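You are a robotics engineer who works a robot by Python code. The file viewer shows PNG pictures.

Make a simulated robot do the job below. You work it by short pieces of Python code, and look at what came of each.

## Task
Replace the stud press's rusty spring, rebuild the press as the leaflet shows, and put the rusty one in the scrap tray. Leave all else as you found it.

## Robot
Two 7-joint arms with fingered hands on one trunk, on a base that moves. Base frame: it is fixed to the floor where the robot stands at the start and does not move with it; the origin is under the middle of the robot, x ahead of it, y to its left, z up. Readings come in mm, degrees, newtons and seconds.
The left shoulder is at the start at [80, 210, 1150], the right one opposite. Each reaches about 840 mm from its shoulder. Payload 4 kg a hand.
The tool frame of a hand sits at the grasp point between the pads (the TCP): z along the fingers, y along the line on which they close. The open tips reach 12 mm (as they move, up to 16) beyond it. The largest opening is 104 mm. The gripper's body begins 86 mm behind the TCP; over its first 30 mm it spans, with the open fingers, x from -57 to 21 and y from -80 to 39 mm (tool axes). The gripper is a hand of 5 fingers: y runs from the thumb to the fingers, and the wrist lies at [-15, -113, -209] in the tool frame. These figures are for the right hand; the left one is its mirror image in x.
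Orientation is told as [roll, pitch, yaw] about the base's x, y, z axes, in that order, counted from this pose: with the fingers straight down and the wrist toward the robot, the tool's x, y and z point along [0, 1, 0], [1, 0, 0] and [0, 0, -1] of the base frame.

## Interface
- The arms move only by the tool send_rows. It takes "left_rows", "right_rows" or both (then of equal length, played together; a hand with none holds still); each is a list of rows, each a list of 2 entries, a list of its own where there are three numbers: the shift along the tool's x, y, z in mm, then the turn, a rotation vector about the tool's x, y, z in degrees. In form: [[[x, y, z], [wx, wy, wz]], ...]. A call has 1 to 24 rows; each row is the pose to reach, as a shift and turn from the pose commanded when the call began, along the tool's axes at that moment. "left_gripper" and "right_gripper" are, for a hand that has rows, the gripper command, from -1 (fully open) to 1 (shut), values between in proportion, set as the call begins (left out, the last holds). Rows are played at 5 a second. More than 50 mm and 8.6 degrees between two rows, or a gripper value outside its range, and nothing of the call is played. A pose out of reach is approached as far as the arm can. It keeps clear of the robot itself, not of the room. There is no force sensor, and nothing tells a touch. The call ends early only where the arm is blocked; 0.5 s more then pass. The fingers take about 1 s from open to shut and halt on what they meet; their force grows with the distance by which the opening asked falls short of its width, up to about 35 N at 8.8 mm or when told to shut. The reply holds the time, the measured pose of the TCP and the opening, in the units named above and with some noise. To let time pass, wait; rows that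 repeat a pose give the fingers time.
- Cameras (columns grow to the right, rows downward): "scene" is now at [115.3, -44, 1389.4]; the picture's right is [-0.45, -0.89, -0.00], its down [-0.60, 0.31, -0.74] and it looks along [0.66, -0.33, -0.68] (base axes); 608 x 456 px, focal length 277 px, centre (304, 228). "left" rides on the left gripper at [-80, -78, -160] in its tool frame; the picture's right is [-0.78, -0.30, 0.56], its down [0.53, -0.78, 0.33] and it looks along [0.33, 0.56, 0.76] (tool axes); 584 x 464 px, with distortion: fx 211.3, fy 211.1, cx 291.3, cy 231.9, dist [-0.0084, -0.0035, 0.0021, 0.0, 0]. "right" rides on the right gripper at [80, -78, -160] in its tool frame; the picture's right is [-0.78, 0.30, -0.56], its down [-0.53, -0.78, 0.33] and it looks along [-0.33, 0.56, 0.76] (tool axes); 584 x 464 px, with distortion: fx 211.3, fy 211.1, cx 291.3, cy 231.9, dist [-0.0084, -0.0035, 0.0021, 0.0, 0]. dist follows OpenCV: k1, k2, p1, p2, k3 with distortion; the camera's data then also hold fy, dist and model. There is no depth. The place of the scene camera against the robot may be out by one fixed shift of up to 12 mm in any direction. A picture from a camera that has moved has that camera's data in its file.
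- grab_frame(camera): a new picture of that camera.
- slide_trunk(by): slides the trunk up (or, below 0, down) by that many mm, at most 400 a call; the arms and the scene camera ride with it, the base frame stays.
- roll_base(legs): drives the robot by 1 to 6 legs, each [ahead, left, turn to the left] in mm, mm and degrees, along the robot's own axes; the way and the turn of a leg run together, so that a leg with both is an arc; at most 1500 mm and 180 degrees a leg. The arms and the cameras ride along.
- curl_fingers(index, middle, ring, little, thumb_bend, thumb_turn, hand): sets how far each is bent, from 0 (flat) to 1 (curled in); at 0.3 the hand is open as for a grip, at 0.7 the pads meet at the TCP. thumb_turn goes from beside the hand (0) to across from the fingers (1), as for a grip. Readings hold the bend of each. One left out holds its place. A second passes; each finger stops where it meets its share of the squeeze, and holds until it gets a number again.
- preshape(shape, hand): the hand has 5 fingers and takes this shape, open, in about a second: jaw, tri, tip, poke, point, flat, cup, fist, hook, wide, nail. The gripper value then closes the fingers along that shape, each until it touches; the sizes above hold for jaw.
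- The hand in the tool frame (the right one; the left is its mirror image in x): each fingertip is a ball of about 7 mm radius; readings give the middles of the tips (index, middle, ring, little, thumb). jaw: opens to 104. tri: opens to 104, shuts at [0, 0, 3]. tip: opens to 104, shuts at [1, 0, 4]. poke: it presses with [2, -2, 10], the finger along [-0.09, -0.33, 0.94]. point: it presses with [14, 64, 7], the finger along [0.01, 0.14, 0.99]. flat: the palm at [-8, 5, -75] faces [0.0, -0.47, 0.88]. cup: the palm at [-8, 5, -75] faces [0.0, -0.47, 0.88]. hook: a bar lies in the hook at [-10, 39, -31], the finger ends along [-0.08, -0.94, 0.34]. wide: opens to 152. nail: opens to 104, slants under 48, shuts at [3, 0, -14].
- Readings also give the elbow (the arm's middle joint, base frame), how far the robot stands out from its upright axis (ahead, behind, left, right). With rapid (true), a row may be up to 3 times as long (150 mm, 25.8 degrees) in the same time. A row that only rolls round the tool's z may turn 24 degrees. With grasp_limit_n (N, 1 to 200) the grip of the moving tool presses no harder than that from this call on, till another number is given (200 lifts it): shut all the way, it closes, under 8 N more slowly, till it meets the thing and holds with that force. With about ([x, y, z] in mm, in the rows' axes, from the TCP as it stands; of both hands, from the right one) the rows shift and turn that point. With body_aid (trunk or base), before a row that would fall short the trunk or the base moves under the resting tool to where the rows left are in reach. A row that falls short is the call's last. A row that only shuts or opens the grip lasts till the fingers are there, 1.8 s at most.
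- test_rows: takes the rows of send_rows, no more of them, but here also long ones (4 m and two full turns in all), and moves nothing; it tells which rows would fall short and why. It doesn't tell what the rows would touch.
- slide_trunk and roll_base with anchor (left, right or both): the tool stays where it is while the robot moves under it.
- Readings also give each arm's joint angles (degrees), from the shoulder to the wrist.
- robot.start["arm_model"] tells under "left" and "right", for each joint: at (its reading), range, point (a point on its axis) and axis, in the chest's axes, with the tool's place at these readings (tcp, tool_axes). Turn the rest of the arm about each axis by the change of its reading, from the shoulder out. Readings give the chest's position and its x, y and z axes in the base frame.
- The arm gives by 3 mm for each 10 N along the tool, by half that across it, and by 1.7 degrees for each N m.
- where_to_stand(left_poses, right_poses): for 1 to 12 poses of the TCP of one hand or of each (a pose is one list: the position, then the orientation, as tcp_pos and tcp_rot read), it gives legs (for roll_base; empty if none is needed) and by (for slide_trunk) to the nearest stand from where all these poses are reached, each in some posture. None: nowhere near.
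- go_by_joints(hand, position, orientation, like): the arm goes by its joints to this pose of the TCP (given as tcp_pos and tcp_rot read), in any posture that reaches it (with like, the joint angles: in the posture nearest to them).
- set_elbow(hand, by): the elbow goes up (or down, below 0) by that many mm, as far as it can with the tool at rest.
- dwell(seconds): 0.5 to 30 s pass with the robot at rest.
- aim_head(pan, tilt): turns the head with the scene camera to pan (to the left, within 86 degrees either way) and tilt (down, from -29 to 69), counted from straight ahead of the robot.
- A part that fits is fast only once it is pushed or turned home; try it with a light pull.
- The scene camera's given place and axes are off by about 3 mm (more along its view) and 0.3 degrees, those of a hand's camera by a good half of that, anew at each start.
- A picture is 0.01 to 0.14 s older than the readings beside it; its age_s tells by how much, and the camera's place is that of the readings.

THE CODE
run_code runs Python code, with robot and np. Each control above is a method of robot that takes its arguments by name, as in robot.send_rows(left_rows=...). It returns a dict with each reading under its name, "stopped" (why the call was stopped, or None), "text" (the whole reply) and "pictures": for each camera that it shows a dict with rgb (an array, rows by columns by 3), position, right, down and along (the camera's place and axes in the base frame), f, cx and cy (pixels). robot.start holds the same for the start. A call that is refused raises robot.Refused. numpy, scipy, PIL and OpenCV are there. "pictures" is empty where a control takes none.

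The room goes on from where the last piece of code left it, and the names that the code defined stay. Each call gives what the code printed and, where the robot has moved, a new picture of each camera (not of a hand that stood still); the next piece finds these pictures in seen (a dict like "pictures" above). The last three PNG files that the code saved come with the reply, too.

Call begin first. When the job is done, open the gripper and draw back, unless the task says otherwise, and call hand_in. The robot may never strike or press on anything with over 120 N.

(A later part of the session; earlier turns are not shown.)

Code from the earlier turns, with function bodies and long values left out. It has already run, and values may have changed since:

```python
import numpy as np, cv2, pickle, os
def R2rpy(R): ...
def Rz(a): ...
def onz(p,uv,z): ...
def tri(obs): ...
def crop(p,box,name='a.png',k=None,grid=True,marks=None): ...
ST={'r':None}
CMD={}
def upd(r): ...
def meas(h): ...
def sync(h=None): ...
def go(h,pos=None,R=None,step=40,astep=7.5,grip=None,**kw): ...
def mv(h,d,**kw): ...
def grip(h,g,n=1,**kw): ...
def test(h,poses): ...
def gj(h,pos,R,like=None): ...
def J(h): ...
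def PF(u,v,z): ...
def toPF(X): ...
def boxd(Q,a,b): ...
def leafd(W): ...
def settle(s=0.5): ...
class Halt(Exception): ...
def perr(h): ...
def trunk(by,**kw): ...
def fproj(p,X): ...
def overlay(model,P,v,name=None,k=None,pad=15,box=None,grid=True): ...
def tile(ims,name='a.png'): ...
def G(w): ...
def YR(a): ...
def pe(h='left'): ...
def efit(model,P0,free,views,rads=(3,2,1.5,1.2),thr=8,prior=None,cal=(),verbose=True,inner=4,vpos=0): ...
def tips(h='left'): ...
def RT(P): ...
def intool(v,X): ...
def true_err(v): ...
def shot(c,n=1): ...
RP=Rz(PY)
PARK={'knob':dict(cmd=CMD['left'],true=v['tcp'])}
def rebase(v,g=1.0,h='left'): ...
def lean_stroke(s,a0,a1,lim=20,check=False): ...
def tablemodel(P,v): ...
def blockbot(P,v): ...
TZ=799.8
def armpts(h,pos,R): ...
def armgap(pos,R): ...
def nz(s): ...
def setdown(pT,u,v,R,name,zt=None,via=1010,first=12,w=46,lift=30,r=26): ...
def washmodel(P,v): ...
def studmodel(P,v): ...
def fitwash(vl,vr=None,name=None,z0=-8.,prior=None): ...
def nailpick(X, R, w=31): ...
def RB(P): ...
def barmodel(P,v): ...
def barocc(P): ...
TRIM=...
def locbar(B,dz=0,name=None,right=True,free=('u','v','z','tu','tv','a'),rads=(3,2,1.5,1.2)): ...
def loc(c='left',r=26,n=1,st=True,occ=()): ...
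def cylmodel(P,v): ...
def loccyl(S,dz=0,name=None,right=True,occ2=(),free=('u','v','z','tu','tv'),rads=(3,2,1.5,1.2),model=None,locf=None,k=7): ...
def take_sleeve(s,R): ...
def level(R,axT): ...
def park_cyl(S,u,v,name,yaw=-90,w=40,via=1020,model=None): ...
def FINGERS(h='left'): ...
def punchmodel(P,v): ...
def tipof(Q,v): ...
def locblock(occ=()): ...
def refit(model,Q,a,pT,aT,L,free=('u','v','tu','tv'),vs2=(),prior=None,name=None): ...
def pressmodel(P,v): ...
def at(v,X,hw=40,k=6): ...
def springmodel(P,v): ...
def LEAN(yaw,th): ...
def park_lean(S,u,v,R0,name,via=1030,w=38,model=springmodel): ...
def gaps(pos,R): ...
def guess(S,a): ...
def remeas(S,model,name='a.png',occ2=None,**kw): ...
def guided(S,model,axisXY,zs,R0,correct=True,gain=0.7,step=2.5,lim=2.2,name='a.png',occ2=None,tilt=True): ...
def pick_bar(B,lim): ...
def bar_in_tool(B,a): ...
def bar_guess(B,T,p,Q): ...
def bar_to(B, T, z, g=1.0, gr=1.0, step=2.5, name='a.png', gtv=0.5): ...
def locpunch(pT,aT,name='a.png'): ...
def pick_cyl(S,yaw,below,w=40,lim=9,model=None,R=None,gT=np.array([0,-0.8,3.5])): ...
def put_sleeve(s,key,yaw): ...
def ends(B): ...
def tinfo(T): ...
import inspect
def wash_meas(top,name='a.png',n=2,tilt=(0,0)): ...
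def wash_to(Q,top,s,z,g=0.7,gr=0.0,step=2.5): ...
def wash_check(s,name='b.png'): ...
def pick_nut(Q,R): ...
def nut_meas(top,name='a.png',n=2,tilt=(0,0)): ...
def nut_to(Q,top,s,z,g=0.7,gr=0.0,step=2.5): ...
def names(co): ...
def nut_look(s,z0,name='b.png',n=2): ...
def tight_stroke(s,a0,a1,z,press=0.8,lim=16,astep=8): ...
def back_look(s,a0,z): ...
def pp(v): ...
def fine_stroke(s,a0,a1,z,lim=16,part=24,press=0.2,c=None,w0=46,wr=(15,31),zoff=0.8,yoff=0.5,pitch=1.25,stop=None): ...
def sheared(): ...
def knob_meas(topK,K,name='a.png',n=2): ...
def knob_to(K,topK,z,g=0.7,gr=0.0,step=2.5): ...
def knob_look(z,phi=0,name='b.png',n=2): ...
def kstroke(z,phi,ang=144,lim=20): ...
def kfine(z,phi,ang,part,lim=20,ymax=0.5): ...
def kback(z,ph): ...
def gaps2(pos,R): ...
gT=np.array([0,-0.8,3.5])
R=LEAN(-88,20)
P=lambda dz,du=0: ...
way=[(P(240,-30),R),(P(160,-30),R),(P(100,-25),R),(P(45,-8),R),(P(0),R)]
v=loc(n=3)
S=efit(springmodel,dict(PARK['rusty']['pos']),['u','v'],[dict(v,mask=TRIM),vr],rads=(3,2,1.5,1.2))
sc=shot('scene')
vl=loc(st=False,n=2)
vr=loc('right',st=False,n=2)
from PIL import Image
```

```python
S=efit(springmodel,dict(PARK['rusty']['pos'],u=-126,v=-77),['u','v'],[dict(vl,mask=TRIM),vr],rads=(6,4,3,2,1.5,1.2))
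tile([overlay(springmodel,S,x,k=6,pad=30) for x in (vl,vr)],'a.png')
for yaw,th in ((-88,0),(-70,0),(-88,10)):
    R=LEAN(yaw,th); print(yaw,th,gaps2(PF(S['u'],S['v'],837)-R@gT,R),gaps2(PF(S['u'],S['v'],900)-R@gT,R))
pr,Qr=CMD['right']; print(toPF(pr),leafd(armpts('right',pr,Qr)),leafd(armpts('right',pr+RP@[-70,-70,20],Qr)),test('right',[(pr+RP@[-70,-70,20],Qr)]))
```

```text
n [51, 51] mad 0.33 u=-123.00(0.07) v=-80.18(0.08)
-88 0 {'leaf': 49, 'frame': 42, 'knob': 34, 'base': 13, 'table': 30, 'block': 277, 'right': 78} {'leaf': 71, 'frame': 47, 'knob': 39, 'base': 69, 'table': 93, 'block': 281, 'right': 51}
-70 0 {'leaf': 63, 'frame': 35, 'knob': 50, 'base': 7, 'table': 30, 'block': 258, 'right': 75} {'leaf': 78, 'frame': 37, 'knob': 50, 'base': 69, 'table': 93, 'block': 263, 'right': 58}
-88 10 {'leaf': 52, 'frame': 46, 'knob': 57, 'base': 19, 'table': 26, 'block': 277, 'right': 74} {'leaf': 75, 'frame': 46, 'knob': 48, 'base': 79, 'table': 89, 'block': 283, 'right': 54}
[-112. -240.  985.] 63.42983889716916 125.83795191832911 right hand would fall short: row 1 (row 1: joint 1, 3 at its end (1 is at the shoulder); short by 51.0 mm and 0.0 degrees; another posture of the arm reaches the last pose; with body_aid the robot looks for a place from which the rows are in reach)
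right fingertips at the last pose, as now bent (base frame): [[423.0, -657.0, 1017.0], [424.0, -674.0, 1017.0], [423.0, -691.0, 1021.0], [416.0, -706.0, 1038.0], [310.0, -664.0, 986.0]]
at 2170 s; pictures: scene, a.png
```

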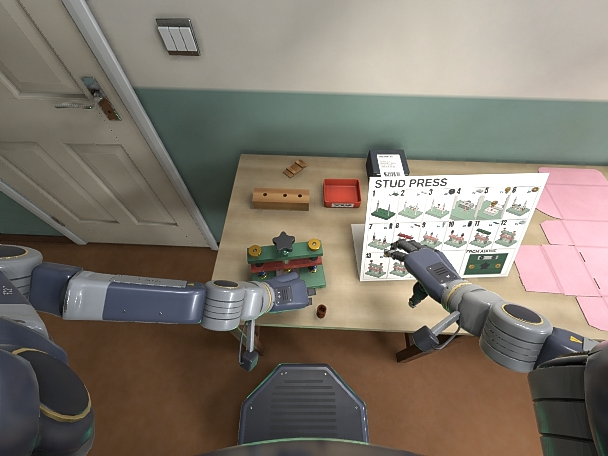

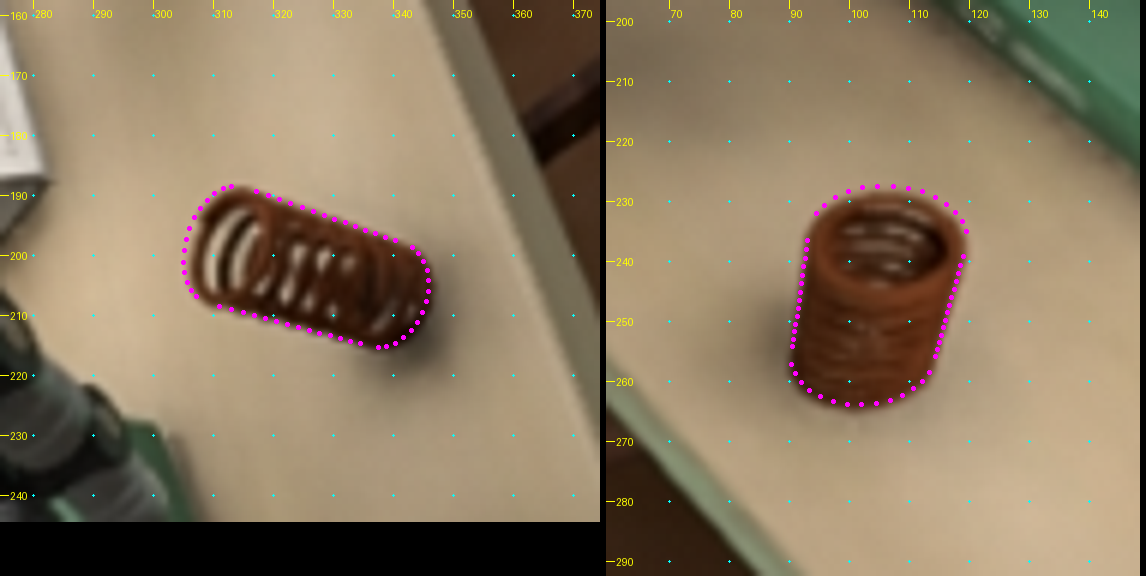

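```python
R1=LEAN(-88,20); R=LEAN(-86,4); P=lambda dz:PF(S['u'],S['v'],837+dz)-R@gT
way=[(PF(-120,0,905),R1),(PF(-125,-40,905),LEAN(-87,12)),(P(60),R),(P(40),R)]
for w in way: print(gaps2(*w))
for w in way: go('left',*w,step=15,astep=4)
vl=loc(n=2); print(true_err(vl),J('left')); rebase(vl,.7); vr=loc('right',st=False,n=2)
S2=efit(springmodel,S,['u','v'],[dict(vl,mask=TRIM),vr],rads=(3,2,1.5,1.2))
tile([overlay(springmodel,S2,x,k=6,pad=30) for x in (vl,vr)],'a.png')
```

```text
{'leaf': 142, 'frame': 41, 'knob': 45, 'base': 87, 'table': 87, 'block': 281, 'right': 133}
{'leaf': 107, 'frame': 45, 'knob': 49, 'base': 83, 'table': 89, 'block': 282, 'right': 94}
{'leaf': 71, 'frame': 46, 'knob': 46, 'base': 70, 'table': 88, 'block': 280, 'right': 53}
{'leaf': 64, 'frame': 46, 'knob': 47, 'base': 51, 'table': 68, 'block': 277, 'right': 57}
[0.45 0.63 1.46] [  29.4   58.  -122.   103.1   32.3  -36.5   20.6]
fix [0. 0. 0.] [0.5 0.5 0.5] mad 9.00
n [24, 34] mad 0.17 u=-124.10(0.13) v=-83.23(0.13)
at 2177 s; pictures: scene, left, a.png
```

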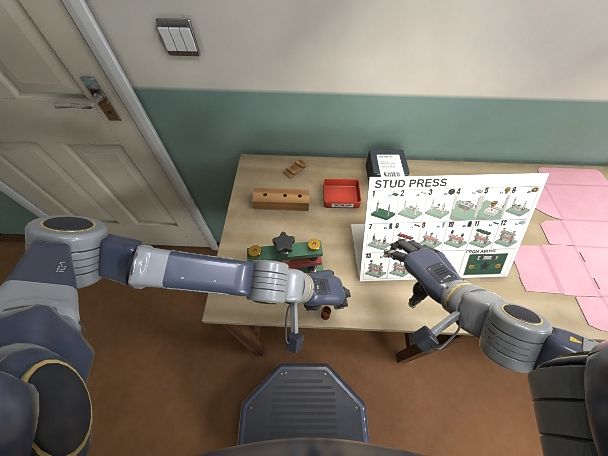

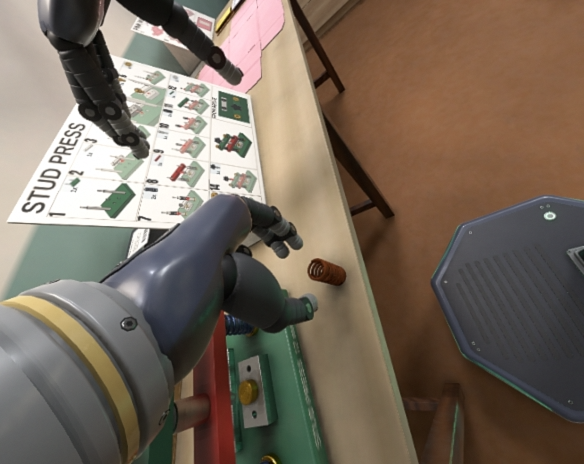

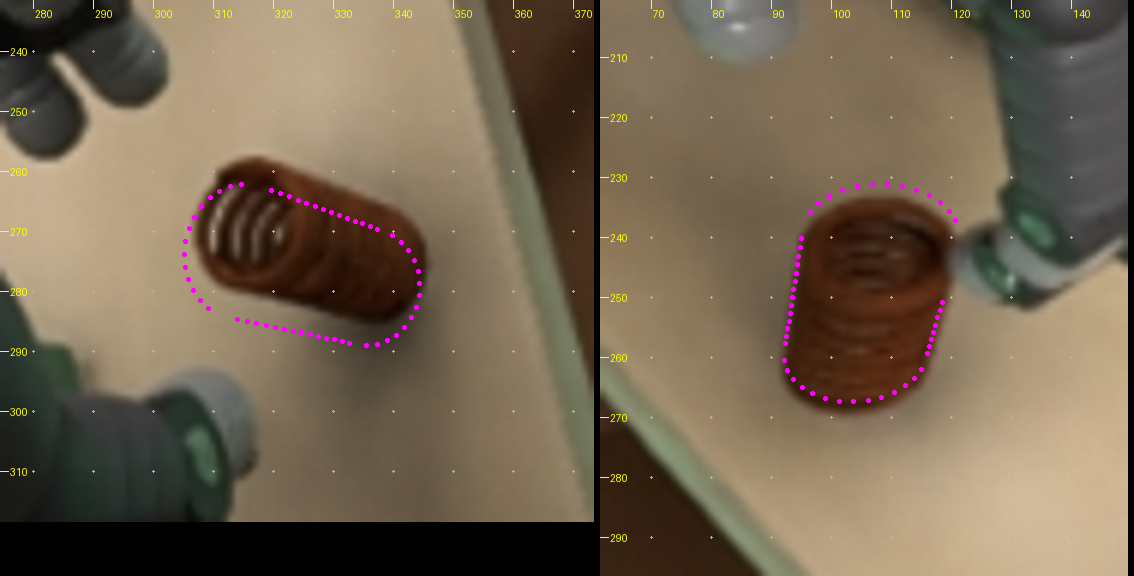

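```python
S3=dict(S,u=-125,v=-87); ims=[]
for i in range(4):
    a=loc(st=False); c=shot('right')
    S3=efit(springmodel,S3,['u','v'],[dict(a,mask=TRIM)],rads=(5,3,2,1.5,1.2),verbose=False); Sr=efit(springmodel,S3,['u','v'],[c],rads=(3,2,1.5,1.2),verbose=False)
    print(ST['r']['t'],'L %.2f %.2f mad %.2f  R %.2f %.2f mad %.2f'%(S3['u'],S3['v'],S3['mad'],Sr['u'],Sr['v'],Sr['mad']))
    ims.append(crop(c,(80,215,140,285),name=None,k=6))
    if i<3: upd(robot.dwell(seconds=0.5))
tile(ims,'a.png')
```

```text
2176.5 L -127.51 -86.64 mad 0.12  R -126.12 -85.36 mad 0.14
2177.0 L -127.54 -86.61 mad 0.12  R -126.08 -85.40 mad 0.14
2177.5 L -127.49 -86.60 mad 0.12  R -126.10 -85.37 mad 0.13
2178.1 L -127.51 -86.59 mad 0.13  R -126.11 -85.41 mad 0.13
at 2178 s; pictures: scene, a.png
```

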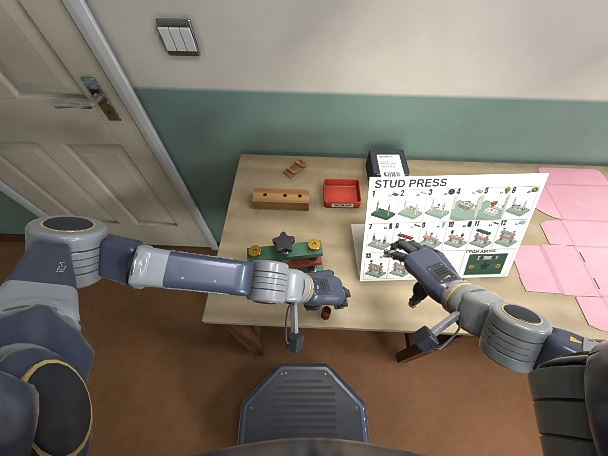

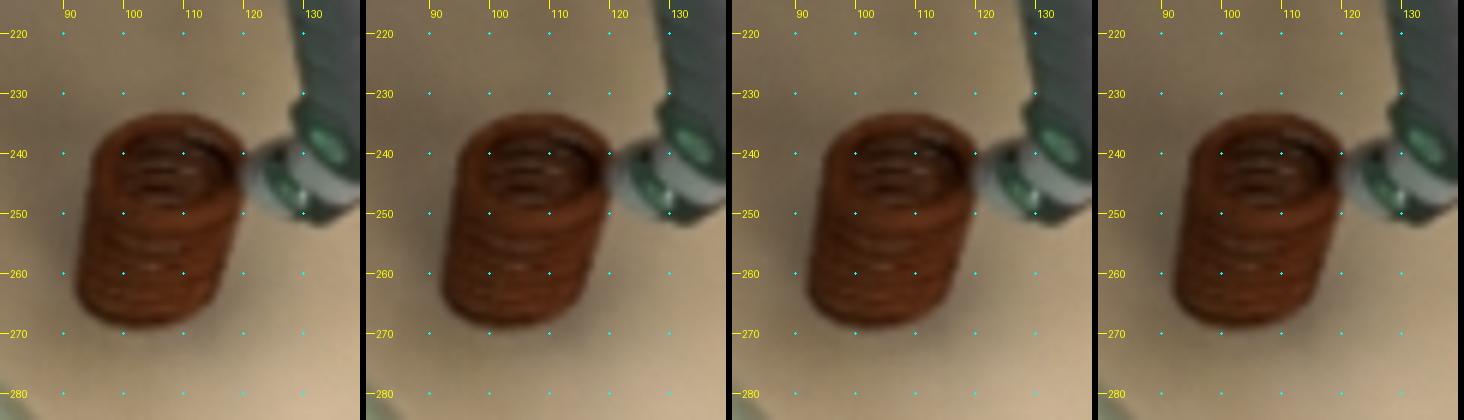

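```python
S=dict(S3); P=lambda dz:PF(S['u'],S['v'],837+dz)-R@gT
print(gaps2(P(0),R))
for dz in (36,16,0):
    go('left',P(dz),R,step=8); a=loc(); rebase(a,.5)
    S4=efit(springmodel,S,['u','v'],[dict(a,mask=TRIM)],rads=(4,3,2,1.5,1.2),verbose=False); print(dz,'%.2f %.2f mad %.2f'%(S4['u'],S4['v'],S4['mad']),true_err(a))
    if np.hypot(S4['u']-S['u'],S4['v']-S['v'])>2.5: overlay(springmodel,S4,a,name='a.png',k=6,pad=30); raise Halt('moved')
grip('left',1,n=2,grasp_limit_n=9); settle(); print(ST['r']['left_grip_width'],tips()[[0,1,4]].ravel())
mv('left',[0,0,14],step=4)
S,a=loccyl(S,14,model=springmodel,name='a.png',right=False,free=('u','v','tu','tv'))
```

```text
{'leaf': 48, 'frame': 50, 'knob': 50, 'base': 18, 'table': 28, 'block': 281, 'right': 74}
36 -127.27 -86.55 mad 0.11 [ 0.17 -0.07 -0.2 ]
16 -127.18 -86.26 mad 0.09 [ 0.32  0.27 -0.69]
0 -127.31 -86.20 mad 0.08 [ 0.35  0.13 -0.01]
14.6 [-10.6  13.    4.6   8.8  14.1   3.6  -0.2 -18.9   2.3]
cyl top -129.22 -85.43 863.80 tu-0.32 tv-3.78 mad0.10 bottom [-125.93  -85.71  813.91] botT [-0.92 -2.05 40.32] te [-0.29 -0.57 -0.28] w 14.3
at 2186 s; pictures: scene, left, a.png
```

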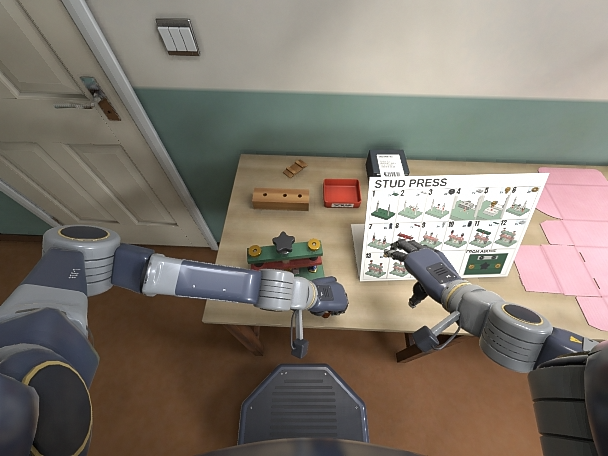

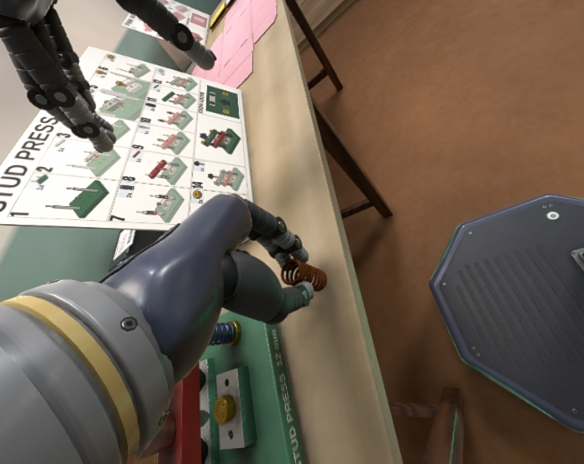

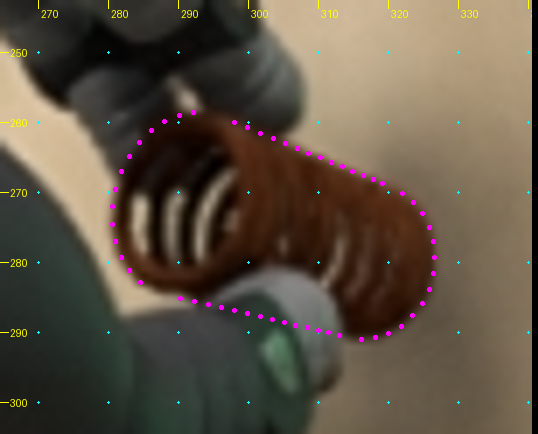

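```python
Rl=YR(-80)
way=[(PF(-127,-75,900),R),(PF(-127,-40,980),R),(PF(-120,-10,1075),Rl),(PF(0,0,1080),YR(-70)),(PF(130,-20,1060),YR(-60))]
for w in way: print(gaps2(*w))
print(test('left',way))
for w in way: go('left',*w,step=22,astep=5); print(ST['r']['left_grip_width'],J('left'),pe())
settle(); a=shot('left',2); sc=shot('scene',2)
crop(a,(240,60,480,300),name='a.png',k=5); crop(sc,(300,140,420,230),name='b.png',k=10)
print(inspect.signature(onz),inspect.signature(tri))
```

```text
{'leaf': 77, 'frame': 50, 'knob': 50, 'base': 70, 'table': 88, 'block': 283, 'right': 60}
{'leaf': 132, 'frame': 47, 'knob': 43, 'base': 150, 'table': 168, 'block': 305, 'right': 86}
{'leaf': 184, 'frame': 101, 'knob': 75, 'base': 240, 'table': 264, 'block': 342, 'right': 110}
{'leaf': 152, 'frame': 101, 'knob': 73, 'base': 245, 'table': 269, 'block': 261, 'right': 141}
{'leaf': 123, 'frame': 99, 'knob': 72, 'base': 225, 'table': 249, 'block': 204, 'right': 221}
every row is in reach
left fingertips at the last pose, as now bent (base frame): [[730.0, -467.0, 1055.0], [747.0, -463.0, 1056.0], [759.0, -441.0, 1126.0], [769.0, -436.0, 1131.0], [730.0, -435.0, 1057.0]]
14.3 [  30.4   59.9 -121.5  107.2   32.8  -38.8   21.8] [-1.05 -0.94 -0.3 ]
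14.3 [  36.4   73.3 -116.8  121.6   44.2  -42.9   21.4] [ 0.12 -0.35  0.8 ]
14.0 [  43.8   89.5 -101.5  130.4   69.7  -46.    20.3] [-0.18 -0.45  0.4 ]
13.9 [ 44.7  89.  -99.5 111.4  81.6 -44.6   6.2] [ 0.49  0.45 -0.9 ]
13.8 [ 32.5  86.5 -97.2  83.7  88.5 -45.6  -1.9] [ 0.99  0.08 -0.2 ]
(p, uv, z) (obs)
at 2194 s; pictures: scene, left, a.png, b.png
```

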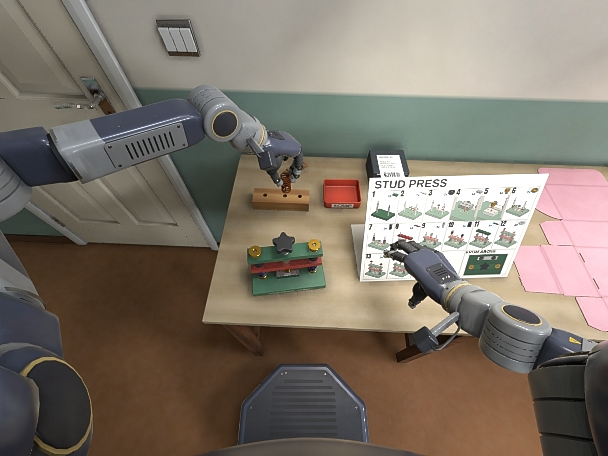

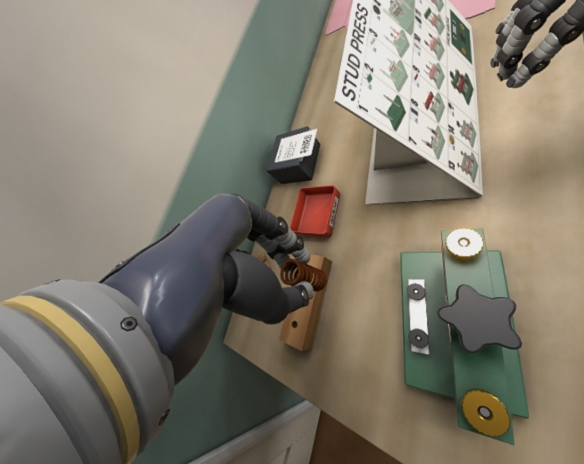

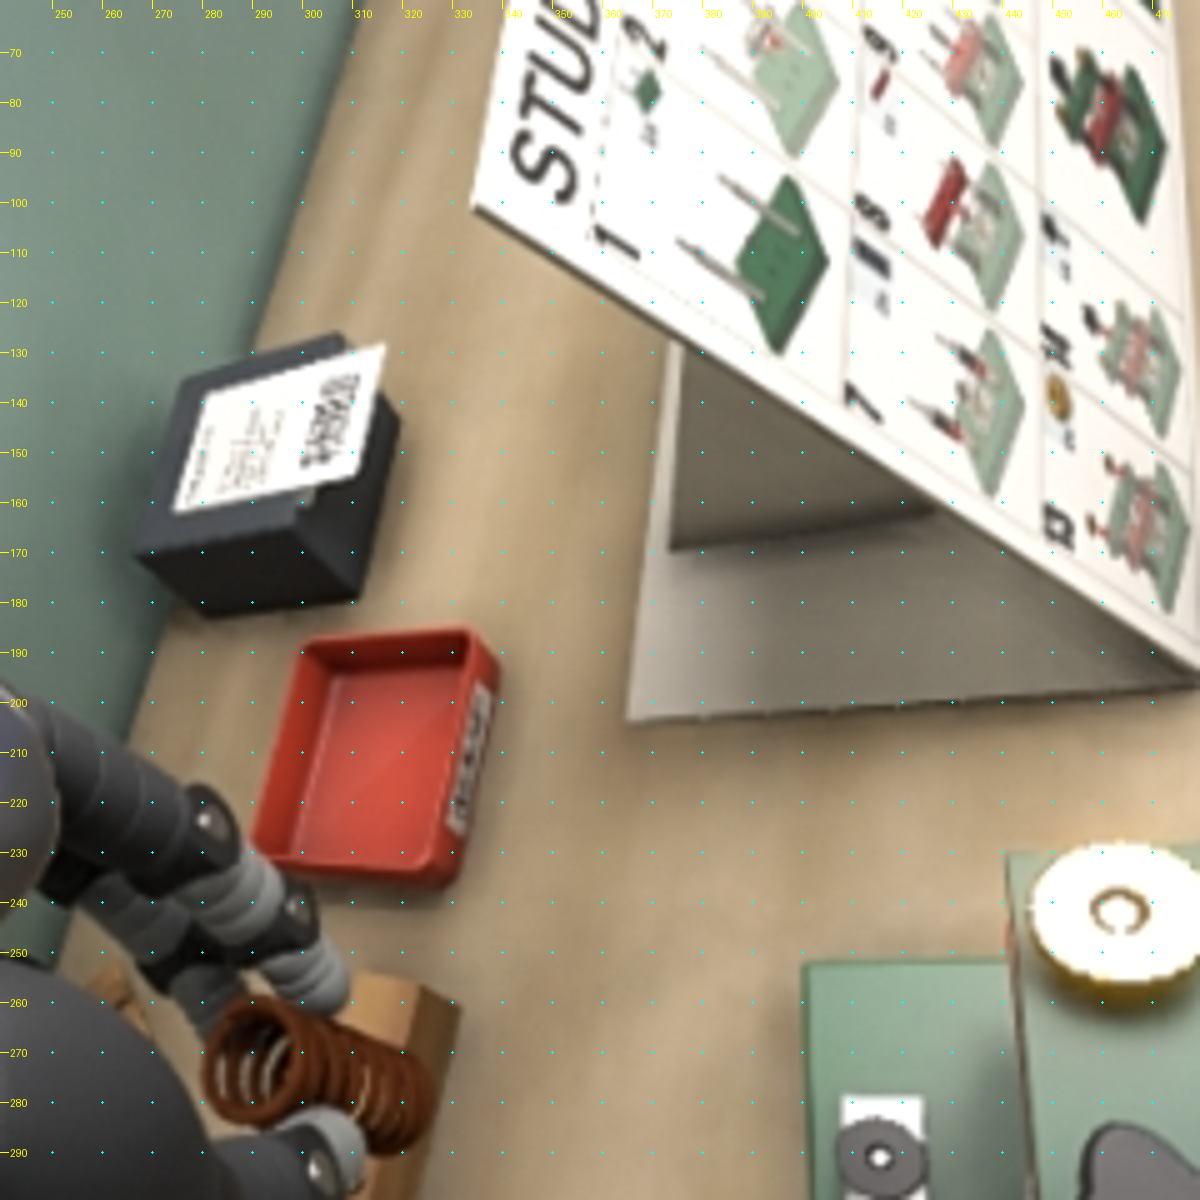

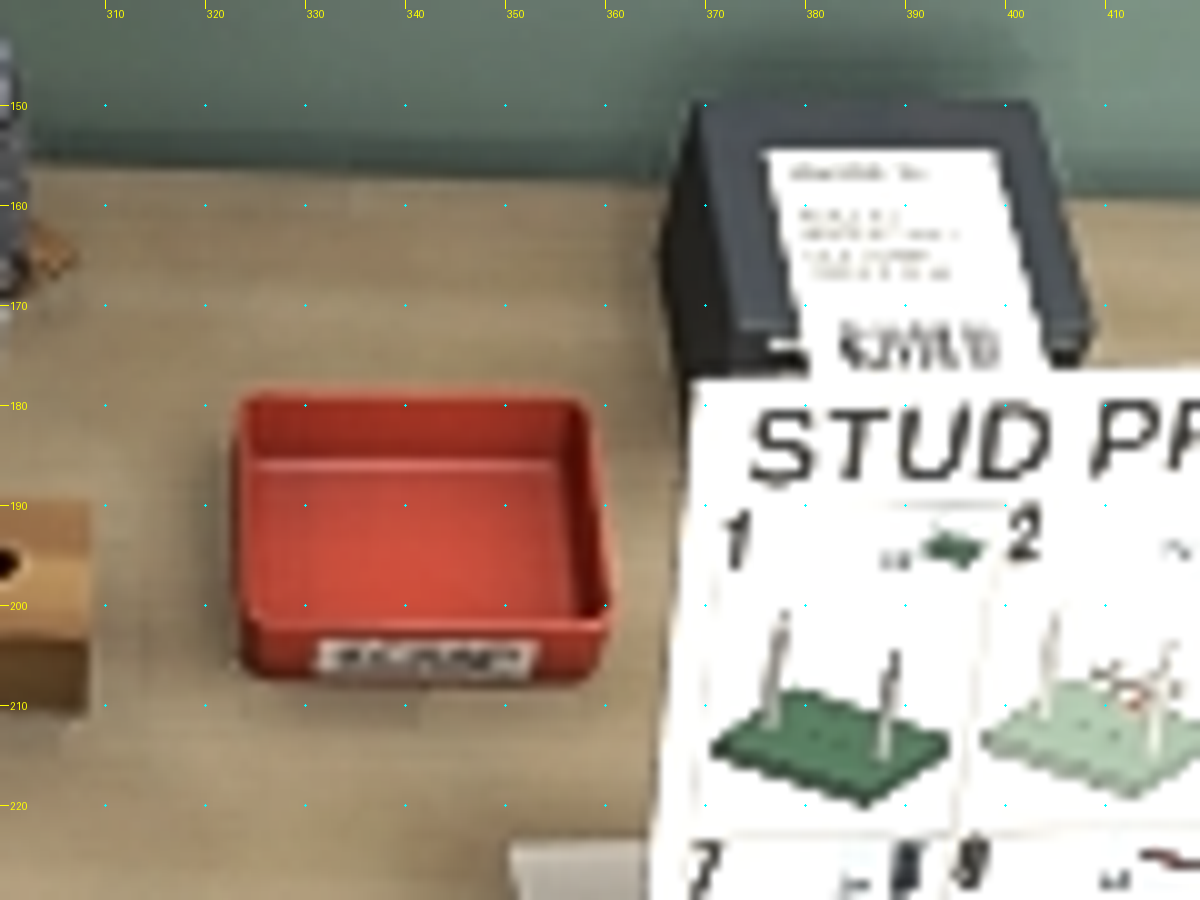

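```python
def T2(us,ul):
    r=tri([(sc,us),(a,ul)]); X=r[0] if isinstance(r,tuple) else r; return toPF(X)
TR=np.array([T2((323.6,179),(289,231)),T2((358.2,179.2),(299.5,187.5)),T2((360.8,202),(334.5,185)),T2((323,202.3),(325,235))]); print(TR,TR.mean(0))
print('printer',T2((369,149.7),(266.5,170)),T2((373,172.3),(298,164)))
print('wall foot',toPF(onz(a,(280,160),TZ)),toPF(onz(sc,(340,157),TZ)),toPF(onz(sc,(310,156),TZ)))
def gaps3(pos,R):
    W=armpts('left',pos,R); Q=toPF(W); g=gaps2(pos,R); g['printer']=round(boxd(Q,[280,-450,800],[420,-320,890])); g['maxu']=round(Q[:,0].max()); return g
ct=TR.mean(0)
for yaw in (-50,-60,-70,-80,-90):
    R=YR(yaw); p=PF(ct[0],ct[1]+10,803)-R@S['botT']; print(yaw,gaps3(p,R),gaps3(p+[0,0,120],R)['leaf'])
    print('   ',test('left',[(p+[0,0,120],R),(p,R)]).split('\n')[0])
R=YR(-70); p=PF(ct[0],ct[1]+10,803)-R@S['botT']
print(robot.where_to_stand(left_poses=[list(p)+list(R2rpy(R)),list(p+[0,0,120])+list(R2rpy(R))])['text'])
```

```text
[[ 315.41 -154.75  830.89]
 [ 298.7  -270.71  832.99]
 [ 204.5  -257.99  829.83]
 [ 218.99 -137.47  829.23]] [ 259.4  -205.23  830.73]
printer [ 385.93 -321.2   876.42] [ 282.01 -307.88  877.08]
wall foot [ 415.47 -417.6   799.8 ] [ 441.05 -239.38  799.8 ] [ 460.63 -128.4   799.8 ]
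-50 {'leaf': 31, 'frame': 111, 'knob': 122, 'base': 146, 'table': 33, 'block': 12, 'right': 152, 'printer': 52, 'maxu': 353} 44
    left hand would fall short: row 1, 2 (row 1: joint 4 at its end (1 is at the shoulder); short by 21.0 mm and 1.0 degrees; the last pose is in reach with the trunk moved by -200.0 mm; with body_aid the robot looks for a place from which the rows are in reach)
-60 {'leaf': 43, 'frame': 119, 'knob': 130, 'base': 149, 'table': 33, 'block': 14, 'right': 162, 'printer': 47, 'maxu': 348} 52
    left hand would fall short: row 1, 2 (row 1: joint 4 at its end (1 is at the shoulder); short by 32.0 mm and 0.0 degrees; no clear posture reaches the last pose from here; it does with the base 100.0 mm ahead and 0.0 to the left and the trunk moved by -150.0; with body_aid the robot looks for a place from which the rows are in reach)
-70 {'leaf': 52, 'frame': 114, 'knob': 146, 'base': 155, 'table': 33, 'block': 18, 'right': 177, 'printer': 48, 'maxu': 341} 59
    left hand would fall short: row 1, 2 (row 1: joint 4 at its end (1 is at the shoulder); short by 44.0 mm and 2.0 degrees; no clear posture reaches the last pose from here; it does with the base 100.0 mm ahead and 0.0 to the left and the trunk moved by -150.0; with body_aid the robot looks for a place from which the rows are in reach)
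-80 {'leaf': 66, 'frame': 119, 'knob': 139, 'base': 163, 'table': 33, 'block': 26, 'right': 190, 'printer': 50, 'maxu': 331} 72
    left hand would fall short: row 1, 2 (row 1: joint 4 at its end (1 is at the shoulder); short by 55.0 mm and 5.0 degrees; no clear posture reaches the last pose from here; it does with the base 100.0 mm ahead and 0.0 to the left and the trunk moved by -300.0; with body_aid the robot looks for a place from which the rows are in reach)
-90 {'leaf': 84, 'frame': 133, 'knob': 141, 'base': 173, 'table': 33, 'block': 34, 'right': 201, 'printer': 49, 'maxu': 325} 89
    left hand would fall short: row 1, 2 (row 1: joint 4 at its end (1 is at the shoulder); short by 67.0 mm and 8.0 degrees; no clear posture reaches the last pose from here; it does with the base 200.0 mm ahead and 0.0 to the left; with body_aid the robot looks for a place from which the rows are in reach)
legs: [[225.0, -75.0, 0.0]]
by: 0.0
at 2194 s; pictures: scene
```

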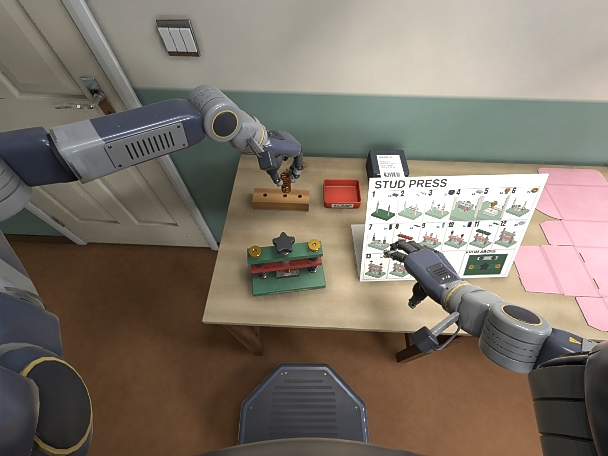

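```python
bc=np.array([206.3,-298.8,0])
for px in ((258,355),(262,350),(398,360),(404,333)): X=onz(sc,px,0); print(px,toPF(X),np.linalg.norm(X-bc))
for px in ((279,364),(326,364),(243,402),(365,405)): X=onz(sc,px,170); print('base',px,toPF(X),np.linalg.norm((X-bc)[:2]))
pr,Qr=meas('right'); Wr=armpts('right',pr,Qr)
for ang in (0,-5,-10,-15,-25):
    W=(Wr-bc)@Rz(ang).T+bc; print(ang,round(leafd(W)),round(leafd(W-[0,0,80])),round(W[:,2].min()),toPF(W).max(0)[:2])
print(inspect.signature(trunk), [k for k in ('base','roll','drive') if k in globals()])
```

```text
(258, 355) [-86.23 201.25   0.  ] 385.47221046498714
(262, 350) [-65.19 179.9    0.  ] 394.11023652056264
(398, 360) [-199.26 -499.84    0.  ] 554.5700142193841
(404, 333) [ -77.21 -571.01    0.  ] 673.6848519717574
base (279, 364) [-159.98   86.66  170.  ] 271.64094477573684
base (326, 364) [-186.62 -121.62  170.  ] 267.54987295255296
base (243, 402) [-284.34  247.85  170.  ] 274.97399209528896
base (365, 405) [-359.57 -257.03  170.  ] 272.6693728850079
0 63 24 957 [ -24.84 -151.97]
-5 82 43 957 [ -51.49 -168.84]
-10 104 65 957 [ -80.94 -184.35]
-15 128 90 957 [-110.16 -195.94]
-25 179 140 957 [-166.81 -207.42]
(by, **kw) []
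at 2194 s; pictures: none, as the robot has not moved
```

```python
pl=CMD['left']
r=robot.roll_base(legs=[[0,0,-25]],anchor='left'); upd(r); print(r['text'][:200],r['stopped']); print(r['robot x, y, heading'] if 'robot x, y, heading' in r else '',toPF(meas('left')[0]),toPF(meas('right')[0]),ST['r']['left_grip_width'])
if r['stopped']: raise Halt('stopped')
print(leafd(armpts('right',*meas('right'))-[0,0,80]))
r=robot.slide_trunk(by=-80,anchor='left'); upd(r); settle(); print(r['stopped']); sync('left'); sync('right'); print(ST['r']['text'])
a=shot('left',2); print(pp(a))
```

```text
t: 2198.3
left_tcp_pos: [736.3, -448.5, 1060.7]
left_tcp_rot: [-0.1, 0.2, -72.7]
left_grip_width: 15.2
left_shape: tri
left_bend: [0.65, 0.65, 1.0, 1.0, 0.62, 1.0]
left_fingertips: [[-9.4, 12.0, 3.9], None
[207.1, -300.4, -44.9] [ 129.9   -16.99 1060.7 ] [-242.3  -347.15  985.5 ] 15.2
137.94499106303104
None
t: 2200.7
left_tcp_pos: [736.5, -448.2, 1060.6]
left_tcp_rot: [-0.1, 0.2, -72.7]
left_grip_width: 14.5
left_shape: tri
left_bend: [0.65, 0.64, 1.0, 1.0, 0.62, 1.0]
left_fingertips: [[-9.4, 12.0, 3.9], [9.0, 14.6, 4.3], [26.4, -3.8, -66.8], [37.5, -4.2, -71.2], [0.7, -18.3, 2.8]]
left_joint angles: [75.5, 97.6, -90.6, 105.5, 95.5, -50.6, 2.9]
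left_elbow: [654.8, -38.9, 1284.3]
right_tcp_pos: [298.8, -683.9, 905.6]
right_tcp_rot: [-0.4, -16.1, -24.8]
right_grip_width: 103.7
right_shape: jaw
right_bend: [0.3, 0.3, 0.3, 0.3, 0.3, 0.97]
right_fingertips: [[5.5, 57.8, 2.6], [-10.7, 59.1, 3.7], [-27.3, 59.0, 0.0], [-42.9, 56.9, -19.0], [0.1, -59.2, 2.7]]
right_joint angles: [101.3, 75.2, -143.3, 131.2, -17.2, -27.7, 71.4]
right_elbow: [-136.7, -658.5, 1184.1]
trunk travel left (down, up): [-620.0, 220.0]
robot x, y, heading: [207.1, -300.4, -44.9]
stands out: [535.0, 270.0, 570.0, 570.0]
chest position: [207.3, -301.1, 1246.2]
chest axes: [[0.7065, -0.7078, -0.0015], [0.7078, 0.7065, -0.0001], [0.0012, -0.001, 1.0]]
head pan, tilt: [0.0, 58.0]
[-0.02  0.59  0.05]
at 2201 s; pictures: scene, right
```

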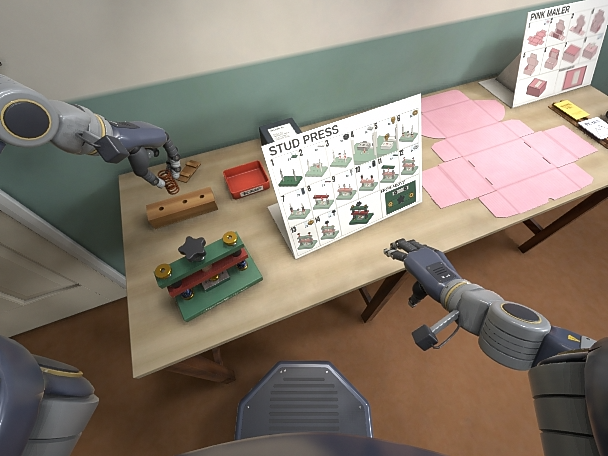

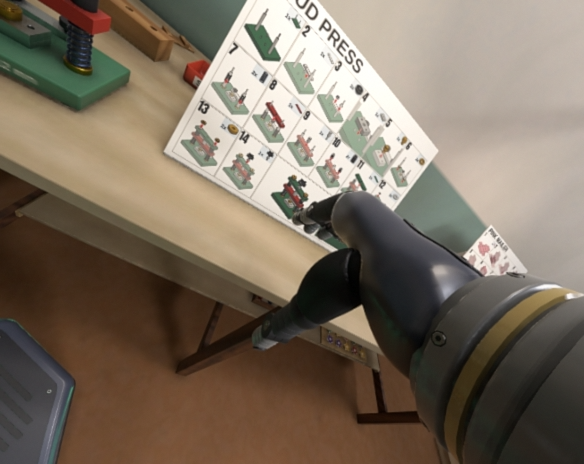

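```python
R=YR(-75); tgt=PF(258,-200,802.5); p=tgt-R@S['botT']
way=[(PF(230,-100,1020),R),(p+[0,0,120],R),(p+[0,0,50],R),(p,R)]
for w in way: print(gaps3(*w))
t=test('left',way); print(t)
if t.startswith('every'):
    for w in way[:3]: go('left',*w,step=20,astep=5); print(J('left'),toPF(ST['r']['left_elbow']),pe())
    settle(); a=shot('left',2); sc=shot('scene',2)
    marks=np.array([PF(*x) for x in TR]+[tgt])
    print(fproj(a,marks),fproj(sc,marks))
    crop(a,(230,180,430,380),name='a.png',k=5); crop(sc,(200,130,300,220),name='b.png',k=10)
```

```text
{'leaf': 129, 'frame': 176, 'knob': 164, 'base': 222, 'table': 209, 'block': 164, 'right': 421, 'printer': 193, 'maxu': 305}
{'leaf': 61, 'frame': 177, 'knob': 179, 'base': 204, 'table': 152, 'block': 110, 'right': 376, 'printer': 77, 'maxu': 335}
{'leaf': 48, 'frame': 131, 'knob': 148, 'base': 169, 'table': 82, 'block': 45, 'right': 360, 'printer': 46, 'maxu': 335}
{'leaf': 55, 'frame': 115, 'knob': 143, 'base': 159, 'table': 32, 'block': 26, 'right': 349, 'printer': 46, 'maxu': 335}
every row is in reach
left fingertips at the last pose, as now bent (base frame): [[812.0, -671.0, 838.0], [830.0, -672.0, 838.0], [846.0, -654.0, 908.0], [857.0, -653.0, 913.0], [820.0, -641.0, 839.0]]
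[ 50.5  85.2 -87.9  68.9 102.2 -57.2 -30.1] [  35.02  257.35 1225.9 ] [ 0.09 -0.38 -1.7 ]
[ 28.7  79.9 -87.5  44.  101.6 -52.7 -35.6] [  54.59  146.19 1200.6 ] [0.72 0.34 0.78]
[ 26.1  72.9 -88.2  37.8 102.2 -47.3 -42.2] [  49.15  132.09 1163.8 ] [-0.51  0.78 -1.02]
[[286.89 331.36]
 [289.21 236.01]
 [360.01 221.4 ]
 [375.63 341.76]
 [335.44 285.42]] [[222.47 172.1 ]
 [258.33 160.59]
 [268.92 181.99]
 [230.23 195.55]
 [245.44 184.28]]
at 2206 s; pictures: scene, left, a.png, b.png
```

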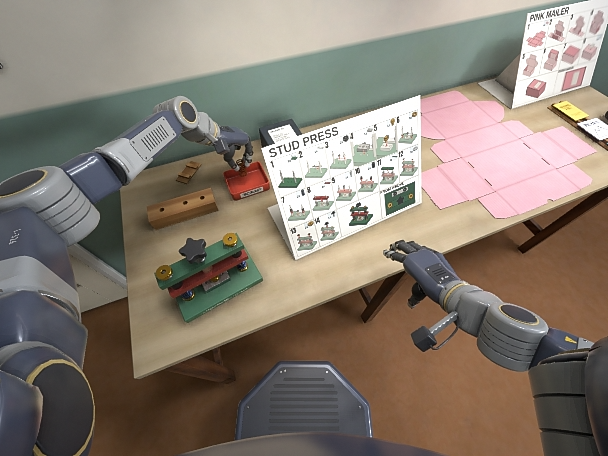

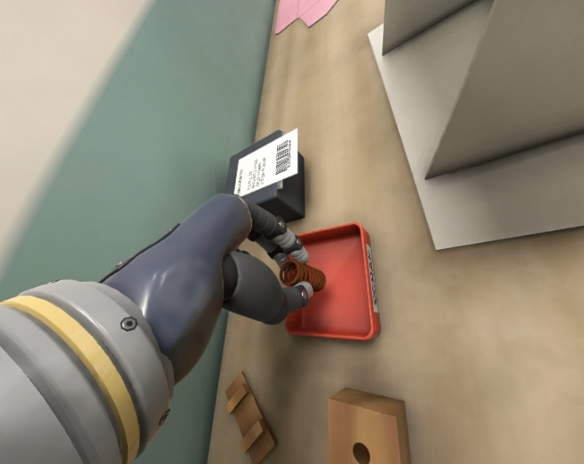

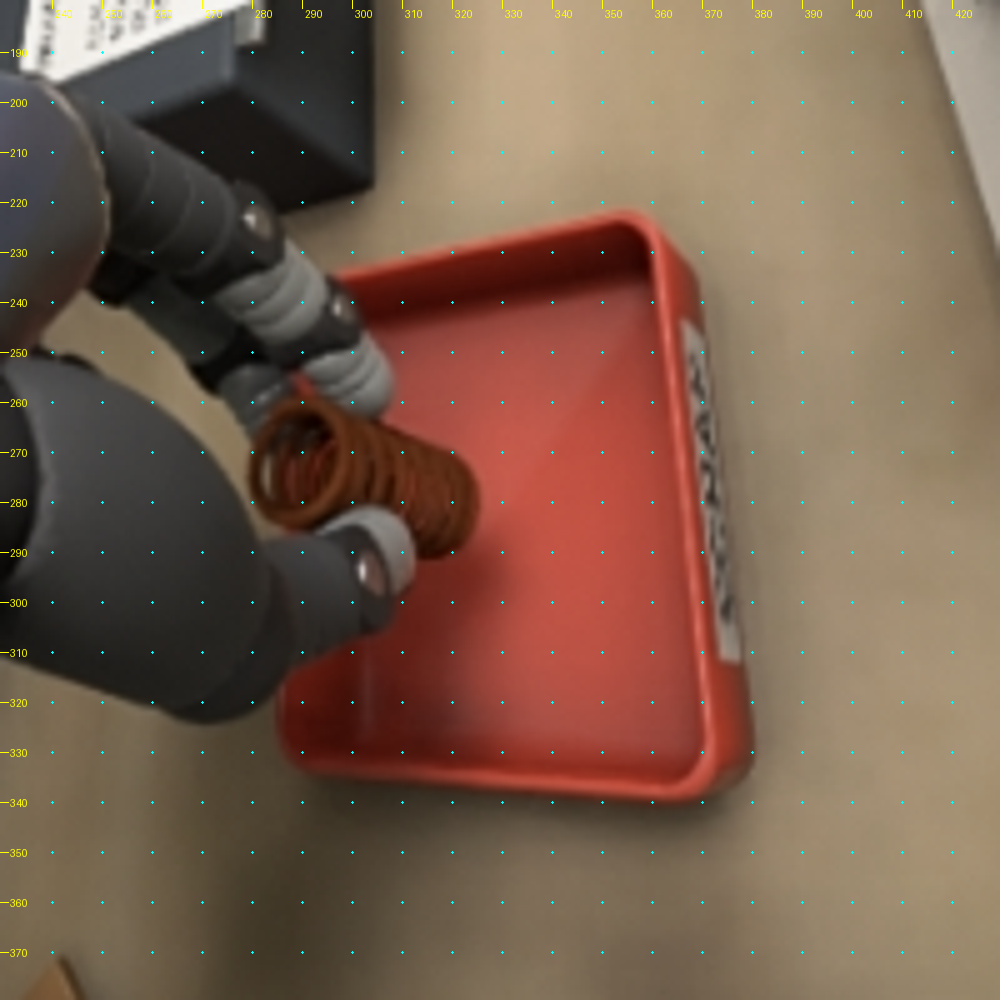

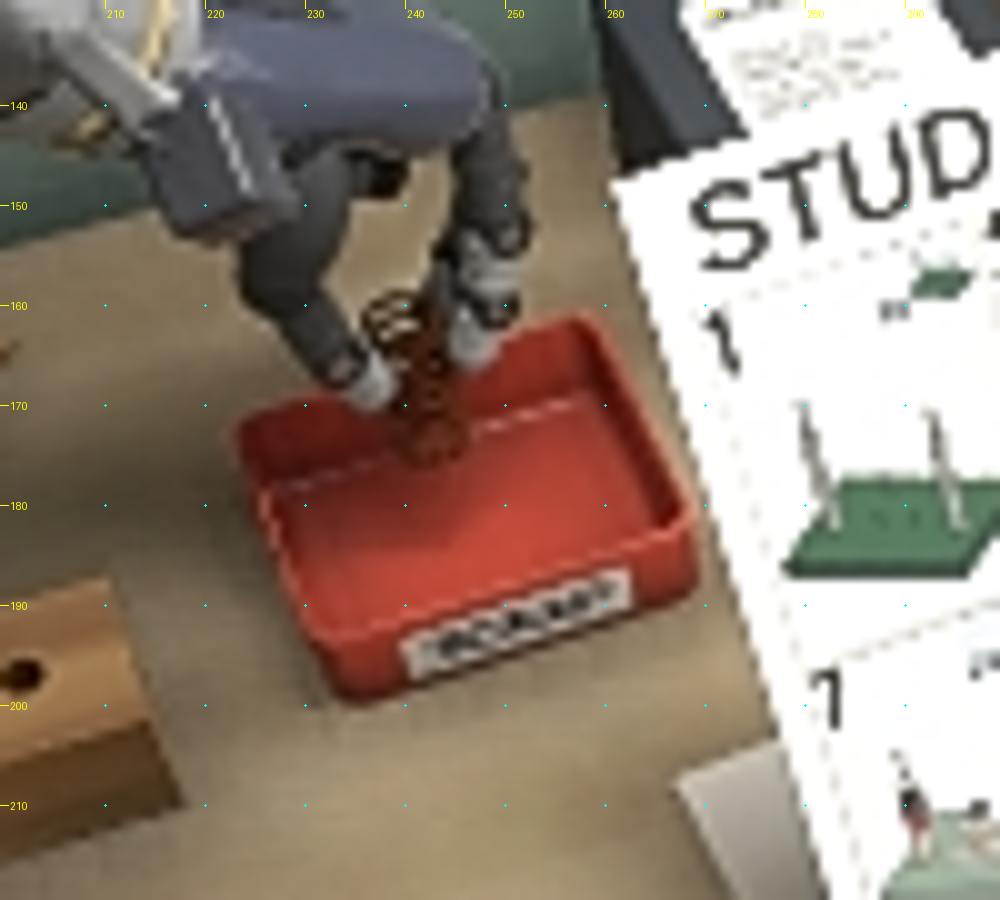

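```python
def inhand(a,S):
    t=toPF(a['tcp'][0]+a['tcp'][1]@(S['botT']+S['axT']*S['t']))
    Q=efit(springmodel,dict(S,u=t[0],v=t[1],z=t[2],tu=0,tv=0),['u','v','tu','tv'],[dict(a,mask=TRIM)],rads=(3,2,1.5,1.2),prior=dict(tu=4,tv=4),verbose=False)
    Q['bot']=PF(Q['u'],Q['v'],Q['z'])-RT(Q)[:,2]*Q['t']; Q['botT']=intool(a,Q['bot']); Q['axT']=a['tcp'][1].T@RT(Q)[:,2]
    print('spring tu%.1f tv%.1f mad%.2f'%(Q['tu'],Q['tv'],Q['mad']),toPF(Q['bot']),Q['botT']); return Q
S=inhand(a,S); overlay(springmodel,S,a,name='b.png',k=8,pad=20)
R=level(CMD['left'][1],S['axT']); p=tgt-R@S['botT']
go('left',p+[0,0,20],R,step=10); go('left',p+[0,0,6],step=5); settle(); b=np.mean([ (settle(),pe())[1][2] for i in range(2)]); print('base',b)
for i in range(9):
    mv('left',[0,0,-1.3]); settle(); e=pe(); zb=(meas('left')[0]+meas('left')[1]@S['botT'])[2]; zc=(CMD['left'][0]+CMD['left'][1]@S['botT'])[2]; print('cmd bottom %.1f meas %.1f'%(zc,zb),e,ST['r']['left_grip_width'],tips()[[0,1,4],2])
    if (e[2]-b>1.6 and zc<803) or zc<799.5: break
a=shot('left',2); crop(a,(260,230,380,330),name='a.png',k=8)
```

```text
spring tu0.4 tv0.7 mad0.13 [ 259.14 -199.11  851.08] [ 0.27 -2.06 40.32]
base -0.9236083466454375
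cmd bottom 807.2 meas 806.2 [ 0.06 -1.01 -1.02] 15.0 [3.9 4.3 2.8]
cmd bottom 805.9 meas 805.7 [ 0.82 -0.73 -0.22] 15.0 [3.9 4.3 2.8]
cmd bottom 804.6 meas 804.5 [-0.06 -1.35 -0.12] 15.0 [3.9 4.3 2.8]
cmd bottom 803.3 meas 804.1 [-0.09 -1.66  0.78] 15.6 [3.9 4.3 3.5]
cmd bottom 802.0 meas 802.8 [ 1.66 -1.26  0.78] 15.1 [4.6 2.3 3.5]
at 2215 s; pictures: scene, left, b.png, a.png
```

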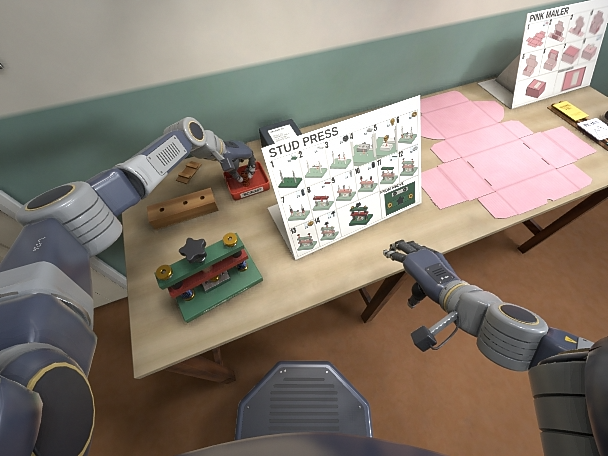

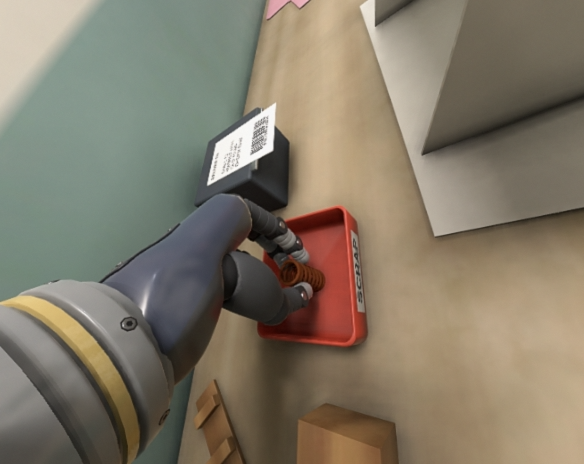

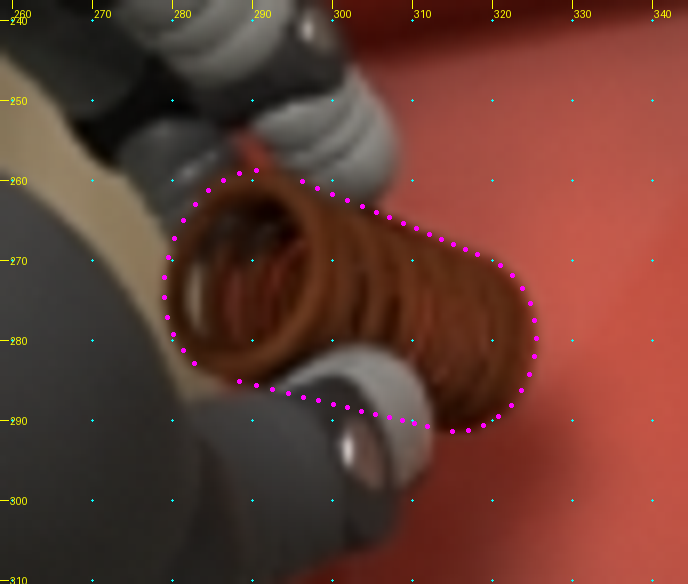

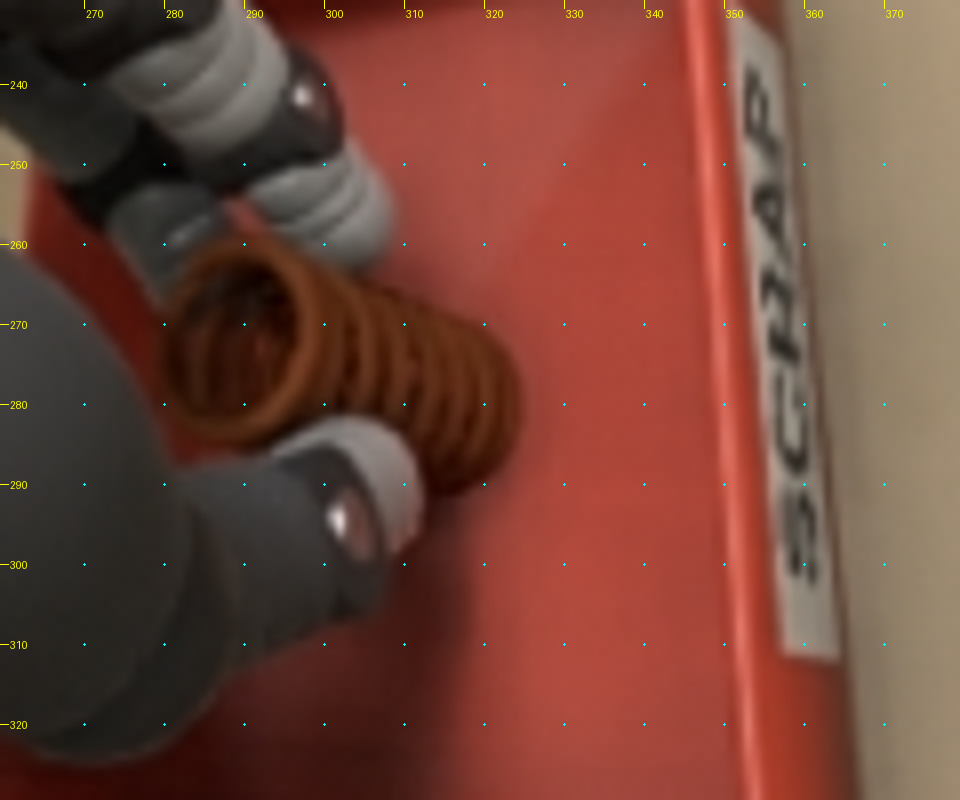

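```python
mv('left',[0,0,0.6]); grip('left',G(40),n=3); mv('left',[0,0,60],step=10); mv('left',[0,0,50],step=20); settle()
a=shot('left',2); sc=shot('scene',2); crop(a,(270,210,420,360),name='a.png',k=6); crop(sc,(200,130,300,220),name='b.png',k=10)
```

```text
at 2220 s; pictures: scene, left, a.png, b.png
```

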